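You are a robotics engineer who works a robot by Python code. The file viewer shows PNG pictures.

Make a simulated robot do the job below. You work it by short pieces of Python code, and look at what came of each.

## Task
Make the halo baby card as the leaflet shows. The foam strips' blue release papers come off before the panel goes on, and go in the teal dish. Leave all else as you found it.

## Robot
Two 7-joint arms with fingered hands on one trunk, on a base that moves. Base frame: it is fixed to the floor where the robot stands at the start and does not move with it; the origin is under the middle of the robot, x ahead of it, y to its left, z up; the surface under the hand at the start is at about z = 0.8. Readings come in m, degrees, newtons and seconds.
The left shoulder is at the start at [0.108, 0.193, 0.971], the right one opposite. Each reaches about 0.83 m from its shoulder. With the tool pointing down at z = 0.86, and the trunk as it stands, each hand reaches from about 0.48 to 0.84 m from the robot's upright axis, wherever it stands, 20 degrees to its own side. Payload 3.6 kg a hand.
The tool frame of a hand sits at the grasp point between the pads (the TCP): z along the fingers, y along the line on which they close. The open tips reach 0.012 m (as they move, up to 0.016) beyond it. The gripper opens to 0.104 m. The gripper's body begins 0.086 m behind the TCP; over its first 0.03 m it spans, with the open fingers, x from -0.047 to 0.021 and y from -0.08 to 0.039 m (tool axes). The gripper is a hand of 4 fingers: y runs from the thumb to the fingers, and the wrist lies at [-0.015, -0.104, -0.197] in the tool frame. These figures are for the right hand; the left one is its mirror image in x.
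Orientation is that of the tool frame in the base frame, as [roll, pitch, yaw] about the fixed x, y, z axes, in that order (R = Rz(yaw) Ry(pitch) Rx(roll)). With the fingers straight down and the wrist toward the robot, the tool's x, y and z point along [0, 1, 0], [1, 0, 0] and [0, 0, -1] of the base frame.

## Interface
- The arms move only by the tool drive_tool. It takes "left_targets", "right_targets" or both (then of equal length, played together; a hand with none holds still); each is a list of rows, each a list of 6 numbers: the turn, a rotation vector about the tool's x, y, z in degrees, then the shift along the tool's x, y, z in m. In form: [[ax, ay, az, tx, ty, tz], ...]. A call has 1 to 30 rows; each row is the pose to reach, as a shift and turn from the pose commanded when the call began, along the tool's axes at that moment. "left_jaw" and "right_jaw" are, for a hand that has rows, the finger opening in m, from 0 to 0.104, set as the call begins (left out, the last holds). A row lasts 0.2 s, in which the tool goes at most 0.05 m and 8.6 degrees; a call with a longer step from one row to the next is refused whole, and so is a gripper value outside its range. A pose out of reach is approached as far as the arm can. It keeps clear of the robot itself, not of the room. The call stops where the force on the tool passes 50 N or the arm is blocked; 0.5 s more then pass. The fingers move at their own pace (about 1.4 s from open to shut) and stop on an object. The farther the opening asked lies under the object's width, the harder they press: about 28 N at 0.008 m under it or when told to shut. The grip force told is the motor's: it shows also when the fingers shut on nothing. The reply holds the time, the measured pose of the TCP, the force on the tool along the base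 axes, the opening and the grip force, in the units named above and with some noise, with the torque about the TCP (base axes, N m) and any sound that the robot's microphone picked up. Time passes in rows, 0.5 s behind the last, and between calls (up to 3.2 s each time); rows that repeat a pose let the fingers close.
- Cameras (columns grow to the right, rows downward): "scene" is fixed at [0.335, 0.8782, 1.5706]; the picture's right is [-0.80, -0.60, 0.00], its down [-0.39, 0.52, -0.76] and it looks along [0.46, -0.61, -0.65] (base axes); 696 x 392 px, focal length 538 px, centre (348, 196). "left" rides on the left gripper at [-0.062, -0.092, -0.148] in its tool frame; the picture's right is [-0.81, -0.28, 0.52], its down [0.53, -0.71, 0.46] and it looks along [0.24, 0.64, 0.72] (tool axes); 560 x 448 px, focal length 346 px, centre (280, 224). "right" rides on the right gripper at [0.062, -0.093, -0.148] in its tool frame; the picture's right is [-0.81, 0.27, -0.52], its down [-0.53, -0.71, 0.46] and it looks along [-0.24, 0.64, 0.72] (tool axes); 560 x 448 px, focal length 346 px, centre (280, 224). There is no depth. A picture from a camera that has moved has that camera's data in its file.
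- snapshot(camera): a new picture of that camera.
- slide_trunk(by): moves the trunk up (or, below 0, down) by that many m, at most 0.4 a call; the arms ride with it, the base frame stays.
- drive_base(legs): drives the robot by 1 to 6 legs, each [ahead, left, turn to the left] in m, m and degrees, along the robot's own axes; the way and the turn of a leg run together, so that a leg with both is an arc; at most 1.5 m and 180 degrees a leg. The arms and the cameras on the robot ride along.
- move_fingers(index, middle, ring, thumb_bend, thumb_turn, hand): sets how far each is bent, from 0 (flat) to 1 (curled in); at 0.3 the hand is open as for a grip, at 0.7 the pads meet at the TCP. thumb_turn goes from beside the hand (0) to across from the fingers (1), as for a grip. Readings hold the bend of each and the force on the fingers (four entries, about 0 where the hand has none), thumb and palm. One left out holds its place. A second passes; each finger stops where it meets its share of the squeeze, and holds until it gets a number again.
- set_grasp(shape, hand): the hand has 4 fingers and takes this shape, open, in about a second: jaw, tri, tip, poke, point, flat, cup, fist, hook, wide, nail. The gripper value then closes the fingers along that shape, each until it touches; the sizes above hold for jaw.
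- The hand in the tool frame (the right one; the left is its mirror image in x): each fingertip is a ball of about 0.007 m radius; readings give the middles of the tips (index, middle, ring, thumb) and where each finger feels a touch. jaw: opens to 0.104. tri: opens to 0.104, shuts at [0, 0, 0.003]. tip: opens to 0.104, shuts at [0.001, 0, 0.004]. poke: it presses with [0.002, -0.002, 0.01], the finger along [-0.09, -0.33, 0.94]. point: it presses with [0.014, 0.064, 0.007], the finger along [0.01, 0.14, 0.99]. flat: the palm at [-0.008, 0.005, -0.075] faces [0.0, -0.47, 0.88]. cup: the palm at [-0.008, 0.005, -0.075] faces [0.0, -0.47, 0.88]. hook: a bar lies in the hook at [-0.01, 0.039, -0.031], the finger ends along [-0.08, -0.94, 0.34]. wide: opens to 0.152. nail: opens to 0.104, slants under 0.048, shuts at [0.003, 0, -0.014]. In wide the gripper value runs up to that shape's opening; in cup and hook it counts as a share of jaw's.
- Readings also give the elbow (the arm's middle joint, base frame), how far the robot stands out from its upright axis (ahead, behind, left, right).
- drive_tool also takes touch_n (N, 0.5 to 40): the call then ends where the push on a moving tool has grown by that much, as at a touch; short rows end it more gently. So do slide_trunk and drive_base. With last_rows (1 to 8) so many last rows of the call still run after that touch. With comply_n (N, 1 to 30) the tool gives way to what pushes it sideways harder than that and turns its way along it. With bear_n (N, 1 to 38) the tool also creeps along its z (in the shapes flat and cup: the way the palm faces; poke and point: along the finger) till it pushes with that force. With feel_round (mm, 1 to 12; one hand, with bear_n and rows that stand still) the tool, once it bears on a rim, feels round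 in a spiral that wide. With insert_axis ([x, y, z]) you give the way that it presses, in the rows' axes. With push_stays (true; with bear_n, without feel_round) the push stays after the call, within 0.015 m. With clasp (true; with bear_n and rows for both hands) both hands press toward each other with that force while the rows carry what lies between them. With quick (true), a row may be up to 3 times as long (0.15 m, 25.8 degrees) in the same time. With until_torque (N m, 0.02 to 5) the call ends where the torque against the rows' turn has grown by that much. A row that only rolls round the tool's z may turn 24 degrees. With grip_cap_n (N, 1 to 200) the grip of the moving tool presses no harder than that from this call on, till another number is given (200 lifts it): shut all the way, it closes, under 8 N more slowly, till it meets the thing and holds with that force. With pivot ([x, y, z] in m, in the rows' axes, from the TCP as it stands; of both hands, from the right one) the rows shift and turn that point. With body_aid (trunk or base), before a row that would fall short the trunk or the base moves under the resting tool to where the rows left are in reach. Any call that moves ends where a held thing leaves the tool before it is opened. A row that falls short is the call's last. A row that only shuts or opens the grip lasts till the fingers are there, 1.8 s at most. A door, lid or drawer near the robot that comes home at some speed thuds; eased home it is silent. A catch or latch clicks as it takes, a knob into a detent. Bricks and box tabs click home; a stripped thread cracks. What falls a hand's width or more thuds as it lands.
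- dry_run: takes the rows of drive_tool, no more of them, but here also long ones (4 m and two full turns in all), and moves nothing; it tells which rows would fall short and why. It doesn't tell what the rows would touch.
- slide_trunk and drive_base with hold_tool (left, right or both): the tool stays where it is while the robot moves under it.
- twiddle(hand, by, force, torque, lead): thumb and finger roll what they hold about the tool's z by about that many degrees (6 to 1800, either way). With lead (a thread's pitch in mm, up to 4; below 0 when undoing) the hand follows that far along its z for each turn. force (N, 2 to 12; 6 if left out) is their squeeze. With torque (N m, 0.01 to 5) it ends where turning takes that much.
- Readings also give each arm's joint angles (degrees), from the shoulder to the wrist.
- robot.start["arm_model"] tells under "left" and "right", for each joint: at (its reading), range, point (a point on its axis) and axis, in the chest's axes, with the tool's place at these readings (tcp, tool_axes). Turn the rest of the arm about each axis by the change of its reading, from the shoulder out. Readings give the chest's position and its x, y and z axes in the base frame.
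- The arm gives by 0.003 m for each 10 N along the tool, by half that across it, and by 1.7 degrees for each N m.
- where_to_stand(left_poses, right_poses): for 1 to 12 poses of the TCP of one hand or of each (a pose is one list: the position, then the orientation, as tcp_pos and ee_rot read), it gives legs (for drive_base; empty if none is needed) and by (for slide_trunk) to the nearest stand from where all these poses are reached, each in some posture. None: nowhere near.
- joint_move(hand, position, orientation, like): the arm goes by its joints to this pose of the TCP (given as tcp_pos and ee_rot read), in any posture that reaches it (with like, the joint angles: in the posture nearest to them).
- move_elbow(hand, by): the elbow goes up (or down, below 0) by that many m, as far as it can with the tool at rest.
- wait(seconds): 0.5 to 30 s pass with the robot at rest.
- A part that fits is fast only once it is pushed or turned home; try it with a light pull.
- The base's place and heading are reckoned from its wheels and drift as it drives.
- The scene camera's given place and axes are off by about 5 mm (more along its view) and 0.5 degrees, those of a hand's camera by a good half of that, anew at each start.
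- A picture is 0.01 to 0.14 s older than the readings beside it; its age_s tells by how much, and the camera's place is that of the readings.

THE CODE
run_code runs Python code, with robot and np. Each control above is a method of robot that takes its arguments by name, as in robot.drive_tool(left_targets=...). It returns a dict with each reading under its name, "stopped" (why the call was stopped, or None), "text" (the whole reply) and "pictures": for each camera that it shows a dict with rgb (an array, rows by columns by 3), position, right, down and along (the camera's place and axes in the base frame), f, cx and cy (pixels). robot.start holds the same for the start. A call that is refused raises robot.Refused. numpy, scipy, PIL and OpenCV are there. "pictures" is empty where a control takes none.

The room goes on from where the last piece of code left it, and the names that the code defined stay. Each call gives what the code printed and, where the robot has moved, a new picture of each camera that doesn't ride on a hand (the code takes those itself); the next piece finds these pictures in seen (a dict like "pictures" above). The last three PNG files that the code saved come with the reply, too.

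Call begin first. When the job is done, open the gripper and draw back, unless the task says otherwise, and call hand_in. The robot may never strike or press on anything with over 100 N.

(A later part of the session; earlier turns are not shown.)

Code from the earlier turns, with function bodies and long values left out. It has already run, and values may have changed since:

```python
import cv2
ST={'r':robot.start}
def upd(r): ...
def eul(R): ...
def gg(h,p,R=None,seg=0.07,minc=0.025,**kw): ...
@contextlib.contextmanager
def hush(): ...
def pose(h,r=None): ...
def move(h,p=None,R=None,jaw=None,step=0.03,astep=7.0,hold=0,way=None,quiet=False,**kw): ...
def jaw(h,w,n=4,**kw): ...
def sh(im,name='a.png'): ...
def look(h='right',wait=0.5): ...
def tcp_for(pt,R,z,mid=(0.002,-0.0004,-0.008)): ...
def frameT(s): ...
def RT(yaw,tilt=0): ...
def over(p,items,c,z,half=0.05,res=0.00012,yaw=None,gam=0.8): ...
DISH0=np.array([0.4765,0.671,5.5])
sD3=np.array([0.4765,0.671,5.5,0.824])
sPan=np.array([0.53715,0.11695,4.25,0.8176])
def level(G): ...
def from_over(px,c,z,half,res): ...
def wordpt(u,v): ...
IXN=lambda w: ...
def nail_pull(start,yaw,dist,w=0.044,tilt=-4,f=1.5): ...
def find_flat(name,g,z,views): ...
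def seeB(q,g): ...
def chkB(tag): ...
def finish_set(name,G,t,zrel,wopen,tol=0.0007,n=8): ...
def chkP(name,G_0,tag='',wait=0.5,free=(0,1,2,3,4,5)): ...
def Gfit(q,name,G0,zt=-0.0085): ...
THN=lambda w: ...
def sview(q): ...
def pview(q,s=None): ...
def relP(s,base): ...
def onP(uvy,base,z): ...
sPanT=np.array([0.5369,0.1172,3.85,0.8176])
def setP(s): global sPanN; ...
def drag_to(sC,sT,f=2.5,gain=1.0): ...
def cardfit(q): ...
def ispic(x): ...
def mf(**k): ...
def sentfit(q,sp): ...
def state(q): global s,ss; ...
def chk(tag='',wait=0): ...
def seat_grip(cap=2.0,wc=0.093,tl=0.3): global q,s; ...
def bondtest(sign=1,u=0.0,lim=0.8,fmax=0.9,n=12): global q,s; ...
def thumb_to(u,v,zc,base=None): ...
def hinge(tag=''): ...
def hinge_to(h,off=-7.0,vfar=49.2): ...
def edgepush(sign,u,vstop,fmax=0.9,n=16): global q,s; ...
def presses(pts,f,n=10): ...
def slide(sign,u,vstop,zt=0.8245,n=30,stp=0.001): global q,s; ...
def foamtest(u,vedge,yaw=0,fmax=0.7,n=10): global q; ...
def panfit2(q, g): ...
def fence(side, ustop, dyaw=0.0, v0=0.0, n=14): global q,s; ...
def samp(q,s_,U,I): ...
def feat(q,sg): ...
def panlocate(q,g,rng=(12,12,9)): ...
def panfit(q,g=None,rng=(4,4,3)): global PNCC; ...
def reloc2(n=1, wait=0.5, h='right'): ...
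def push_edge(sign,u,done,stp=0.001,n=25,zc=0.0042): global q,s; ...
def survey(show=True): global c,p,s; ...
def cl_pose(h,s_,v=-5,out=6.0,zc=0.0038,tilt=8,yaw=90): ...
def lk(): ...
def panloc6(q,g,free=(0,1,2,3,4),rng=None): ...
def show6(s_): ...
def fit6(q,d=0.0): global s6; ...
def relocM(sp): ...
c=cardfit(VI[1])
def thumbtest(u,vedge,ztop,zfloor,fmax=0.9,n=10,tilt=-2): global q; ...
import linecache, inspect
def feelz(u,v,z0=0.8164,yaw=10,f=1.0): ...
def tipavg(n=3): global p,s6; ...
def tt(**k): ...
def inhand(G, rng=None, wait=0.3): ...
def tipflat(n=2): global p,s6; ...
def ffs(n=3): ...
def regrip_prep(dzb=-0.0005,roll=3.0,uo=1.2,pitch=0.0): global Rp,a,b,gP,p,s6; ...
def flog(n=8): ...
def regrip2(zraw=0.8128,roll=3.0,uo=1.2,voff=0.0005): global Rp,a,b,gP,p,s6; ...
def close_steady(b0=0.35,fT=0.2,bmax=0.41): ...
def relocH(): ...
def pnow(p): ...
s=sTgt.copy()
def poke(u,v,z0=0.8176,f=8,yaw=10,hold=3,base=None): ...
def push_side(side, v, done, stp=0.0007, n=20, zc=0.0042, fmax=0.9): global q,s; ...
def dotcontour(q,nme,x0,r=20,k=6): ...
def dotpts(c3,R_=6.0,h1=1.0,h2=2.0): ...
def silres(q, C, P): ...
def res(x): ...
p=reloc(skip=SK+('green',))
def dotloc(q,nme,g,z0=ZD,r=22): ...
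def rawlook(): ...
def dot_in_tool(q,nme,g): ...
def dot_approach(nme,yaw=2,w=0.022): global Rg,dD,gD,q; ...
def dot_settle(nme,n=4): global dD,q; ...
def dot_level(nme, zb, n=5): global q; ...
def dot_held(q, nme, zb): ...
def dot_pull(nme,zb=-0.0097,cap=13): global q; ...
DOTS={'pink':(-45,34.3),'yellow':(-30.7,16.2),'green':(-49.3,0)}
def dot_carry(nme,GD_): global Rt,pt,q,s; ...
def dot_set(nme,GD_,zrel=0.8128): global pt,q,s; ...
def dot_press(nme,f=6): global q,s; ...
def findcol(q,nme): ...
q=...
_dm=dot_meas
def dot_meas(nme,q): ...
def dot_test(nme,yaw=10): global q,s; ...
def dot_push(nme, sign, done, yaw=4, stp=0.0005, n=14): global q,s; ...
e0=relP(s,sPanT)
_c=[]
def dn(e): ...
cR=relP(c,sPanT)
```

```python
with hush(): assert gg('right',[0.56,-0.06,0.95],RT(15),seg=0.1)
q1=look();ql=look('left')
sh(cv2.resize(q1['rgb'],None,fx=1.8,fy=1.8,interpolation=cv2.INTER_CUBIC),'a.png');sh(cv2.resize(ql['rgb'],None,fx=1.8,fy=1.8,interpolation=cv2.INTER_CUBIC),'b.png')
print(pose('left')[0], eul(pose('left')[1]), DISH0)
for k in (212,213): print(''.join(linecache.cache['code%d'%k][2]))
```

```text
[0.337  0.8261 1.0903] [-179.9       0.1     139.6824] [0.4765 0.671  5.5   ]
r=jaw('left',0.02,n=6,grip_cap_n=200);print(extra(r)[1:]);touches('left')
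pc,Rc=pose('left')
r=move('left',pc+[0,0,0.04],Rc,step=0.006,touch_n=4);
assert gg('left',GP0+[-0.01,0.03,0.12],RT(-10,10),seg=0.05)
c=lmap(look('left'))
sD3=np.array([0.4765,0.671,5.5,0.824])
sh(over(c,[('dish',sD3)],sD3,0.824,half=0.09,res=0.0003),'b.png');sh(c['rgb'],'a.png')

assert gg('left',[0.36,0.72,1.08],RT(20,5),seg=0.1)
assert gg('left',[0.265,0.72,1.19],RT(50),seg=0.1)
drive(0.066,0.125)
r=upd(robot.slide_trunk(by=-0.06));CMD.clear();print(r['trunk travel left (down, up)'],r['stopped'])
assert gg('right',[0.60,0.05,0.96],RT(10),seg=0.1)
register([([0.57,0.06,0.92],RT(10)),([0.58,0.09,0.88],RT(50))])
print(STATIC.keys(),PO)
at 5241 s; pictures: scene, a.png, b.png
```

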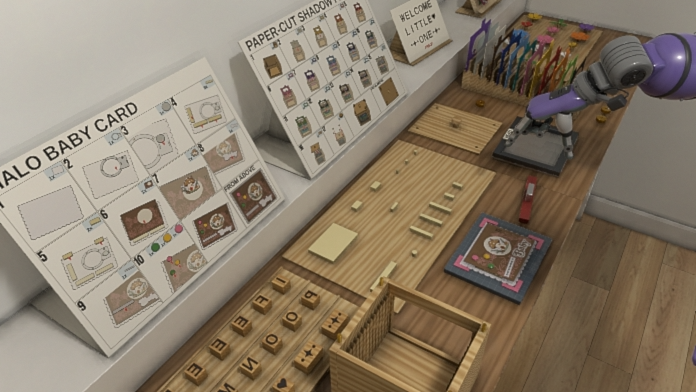

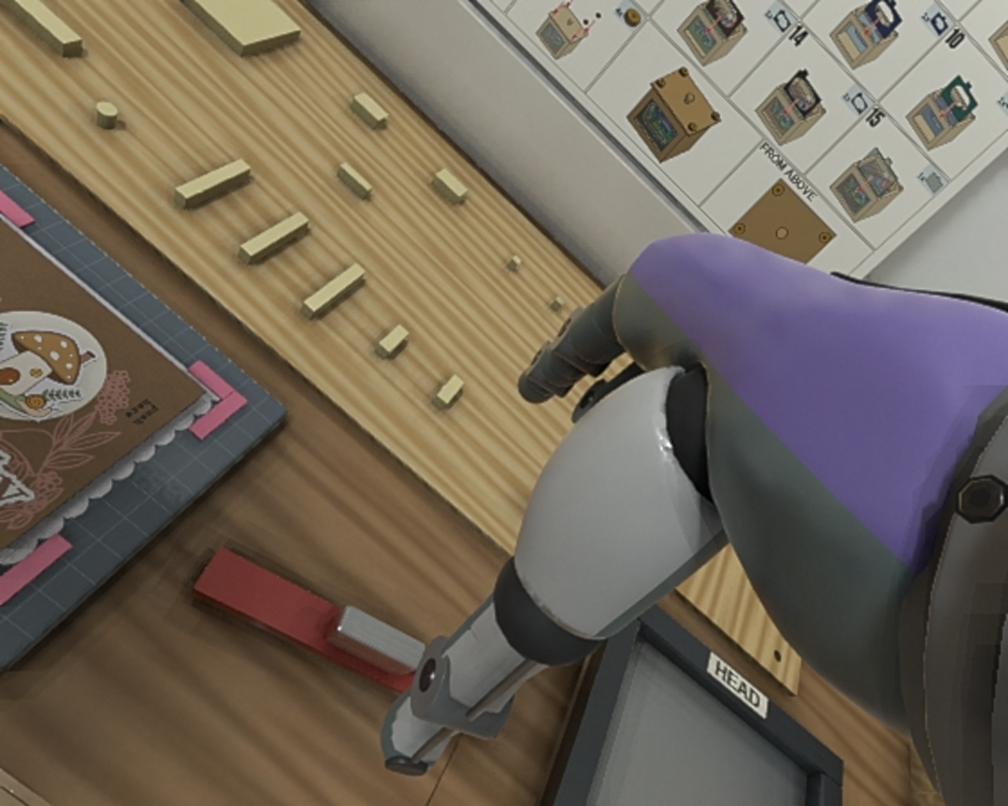

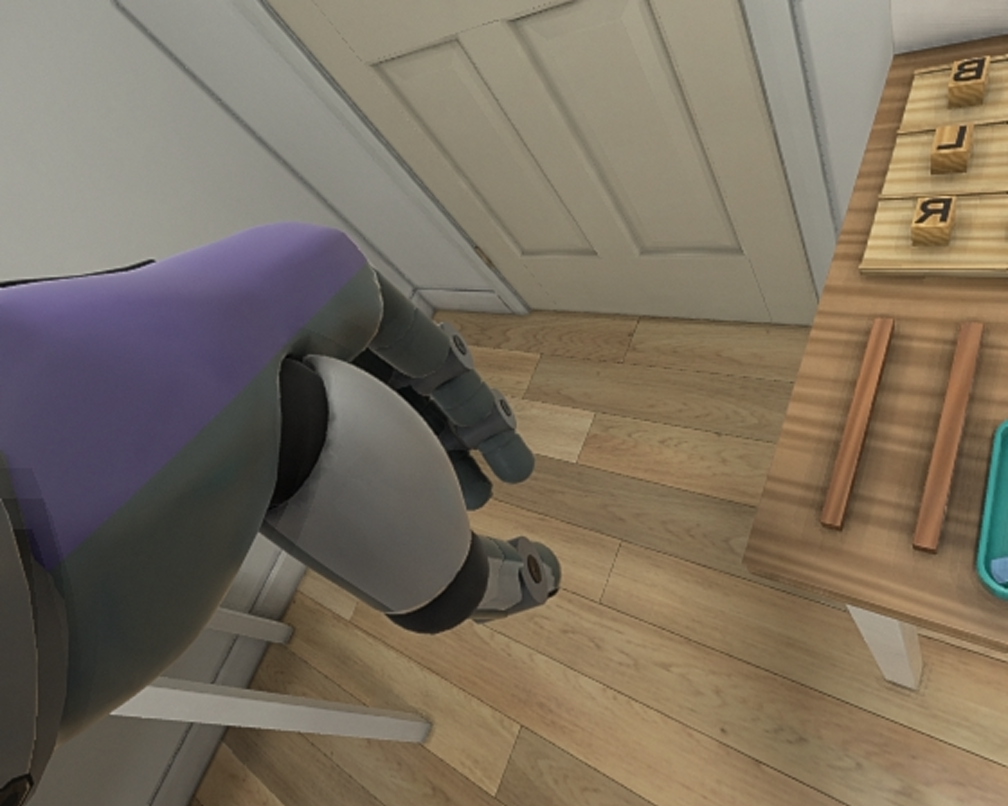

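```python
ok=gg('left',[0.39,0.79,1.03],RT(22),seg=0.05)
ql=look('left');sh(cv2.resize(ql['rgb'],None,fx=1.8,fy=1.8,interpolation=cv2.INTER_CUBIC),'a.png')
sh(over(ql,[('dish',sD3)],sD3,0.812,half=0.08,res=0.0002),'b.png')
```

```text
left pos [0.3794, 0.7932, 1.0297] rot [-179.9, -0.1, 112.7] F [-0.4, 0.4, -0.8] w 0.0195 gf 0.0 ff [0.0, 0.0, 0.0, 0.0, 0.1, 0.1] el [0.0221, 0.6667, 1.1415] stop None
clear 0.249
at 5244 s; pictures: scene, a.png, b.png
```

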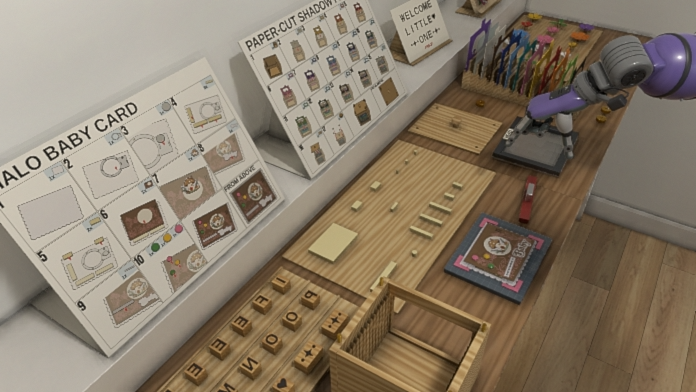

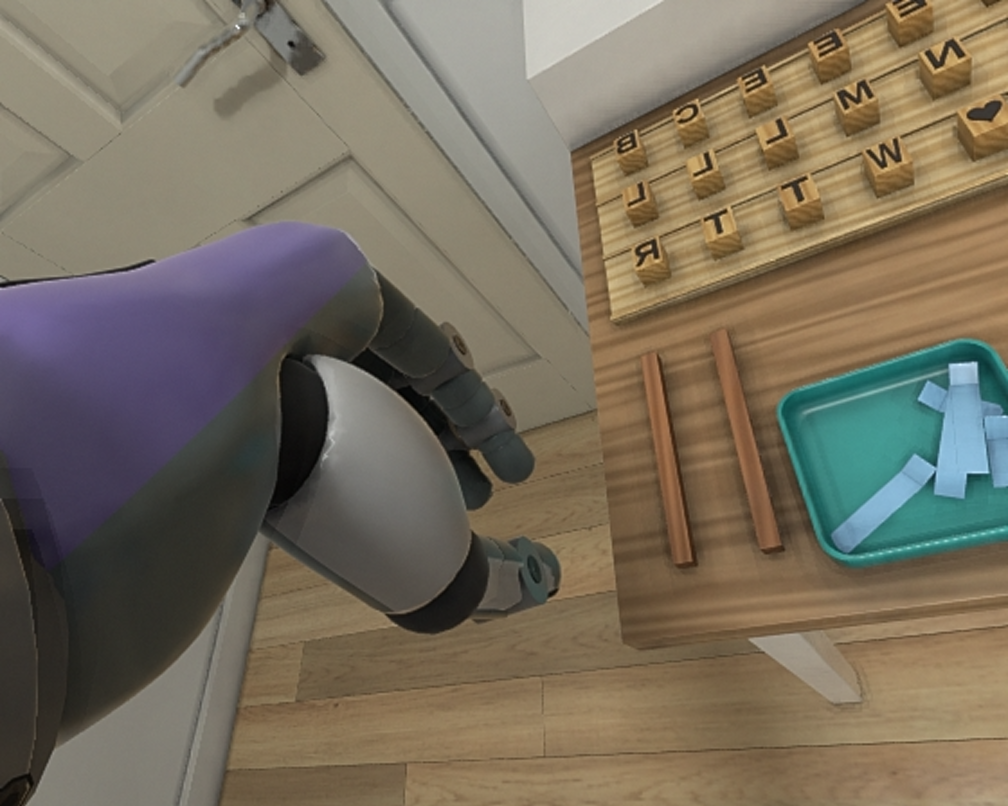

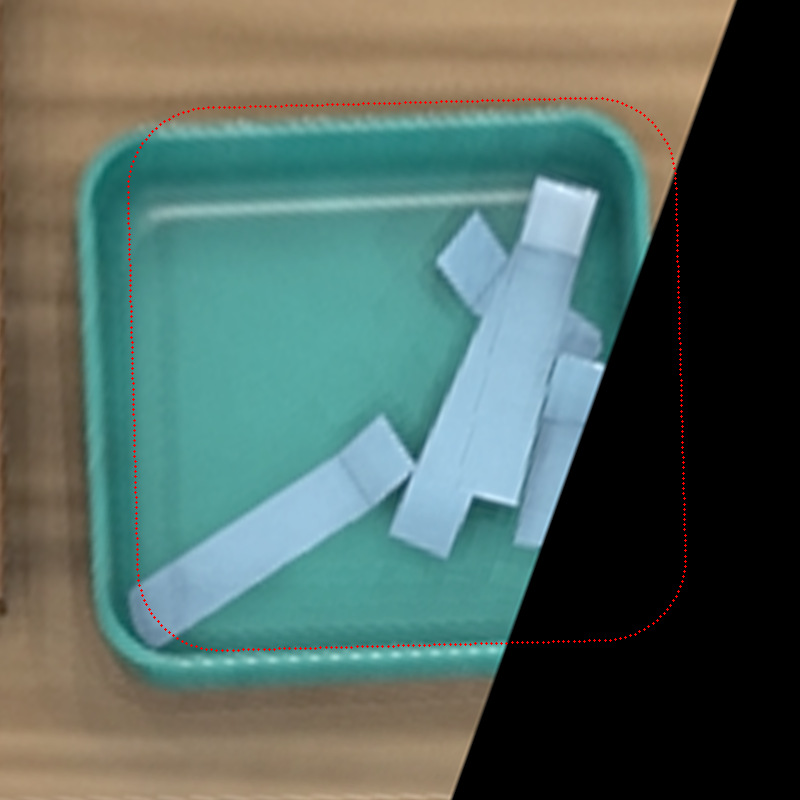

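```python
gg('left',[0.337,0.826,1.09],RT(50),seg=0.05);r=jaw('left',0.09,n=6,grip_cap_n=200)
r=upd(robot.set_grasp(shape='jaw',hand='right'));jaw('right',0.09,n=5,grip_cap_n=200)
with hush(): assert gg('right',[0.55,0.04,0.90],RT(22),seg=0.1)
survey(False);pf=p
for n_ in DOTS: _dm(n_,pf)
sh(over(pf,[],sPan,0.818,half=0.08,res=0.00016,yaw=sPan[2]),'a.png')
gg('right',[0.55,-0.02,1.0],RT(10),seg=0.07);gg('right',[0.50,-0.10,1.06],RT(10),seg=0.07)
upd(robot.wait(seconds=3));sc=robot.snapshot(camera='scene')['pictures']['scene']
sh(np.hstack([cv2.resize(x,None,fx=1.35,fy=1.35,interpolation=cv2.INTER_CUBIC) for x in (robot.start['pictures']['scene']['rgb'],sc['rgb'])]),'b.png')
```

```text
left pos [0.3257, 0.828, 1.0902] rot [-179.9, 0.0, 140.5] F [0.3, 0.1, 1.1] w 0.0195 gf 0.2 ff [0.1, 0.1, 0.0, 0.0, 0.1, 0.0] el [0.0067, 0.6407, 1.1804] stop None
clear 0.300
panel [0.53 0.84 0.42] ncc 0.84 card [-0.05  1.17  0.43] panel/card [ 0.58 -0.34 -0.01]
pink on panel [-44.6  33.5] target (-45, 34.3) e 0.45
yellow on panel [-30.5  15.7] target (-30.7, 16.2) e 0.45
green on panel [-49.6   0.3] target (-49.3, 0) e 0.23
right pos [0.5483, -0.0144, 0.9984] rot [179.9, 0.0, 100.4] F [0.7, 0.0, -0.1] w 0.0891 gf 0.1 ff [0.1, 0.0, 0.0, 0.0, 0.0, 0.0] el [0.2867, -0.2733, 1.1189] stop None
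clear 0.385
right pos [0.4986, -0.0967, 1.0608] rot [-179.9, 0.0, 100.7] F [0.9, -0.8, 0.2] w 0.0891 gf 0.1 ff [0.1, 0.0, 0.0, 0.0, 0.0, 0.0] el [0.2236, -0.2974, 1.0943] stop None
clear 0.482
at 5260 s; pictures: scene, a.png, b.png
```

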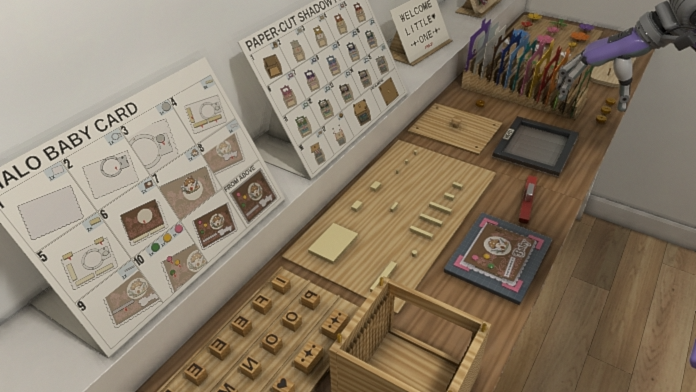

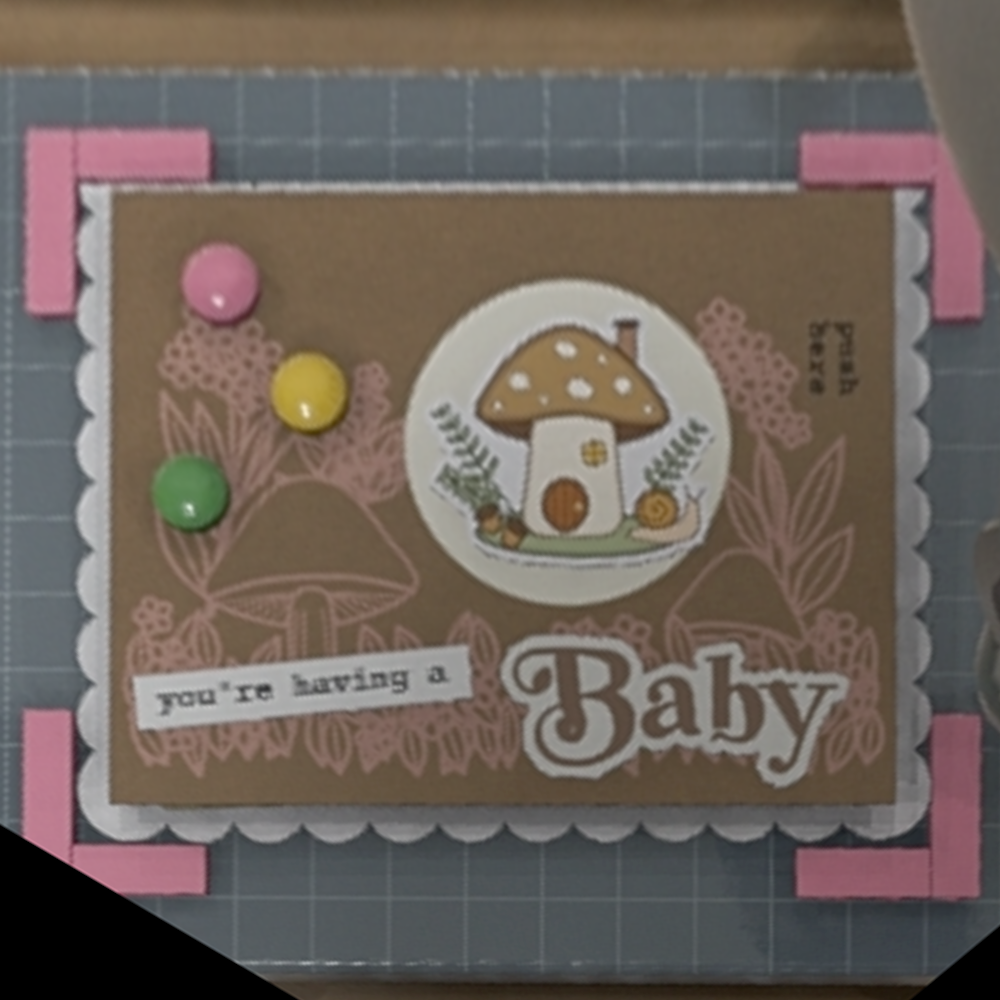

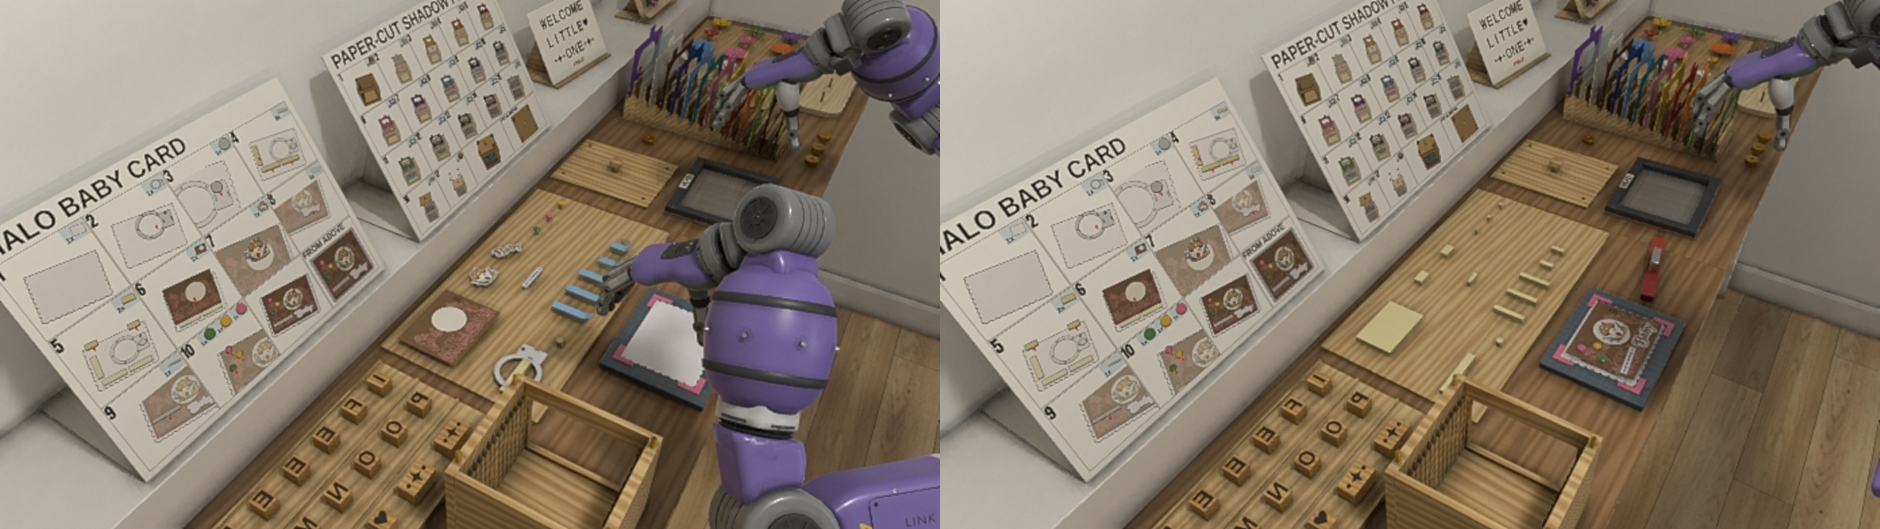

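Request:
hand_in()

```text
Handed in.
```

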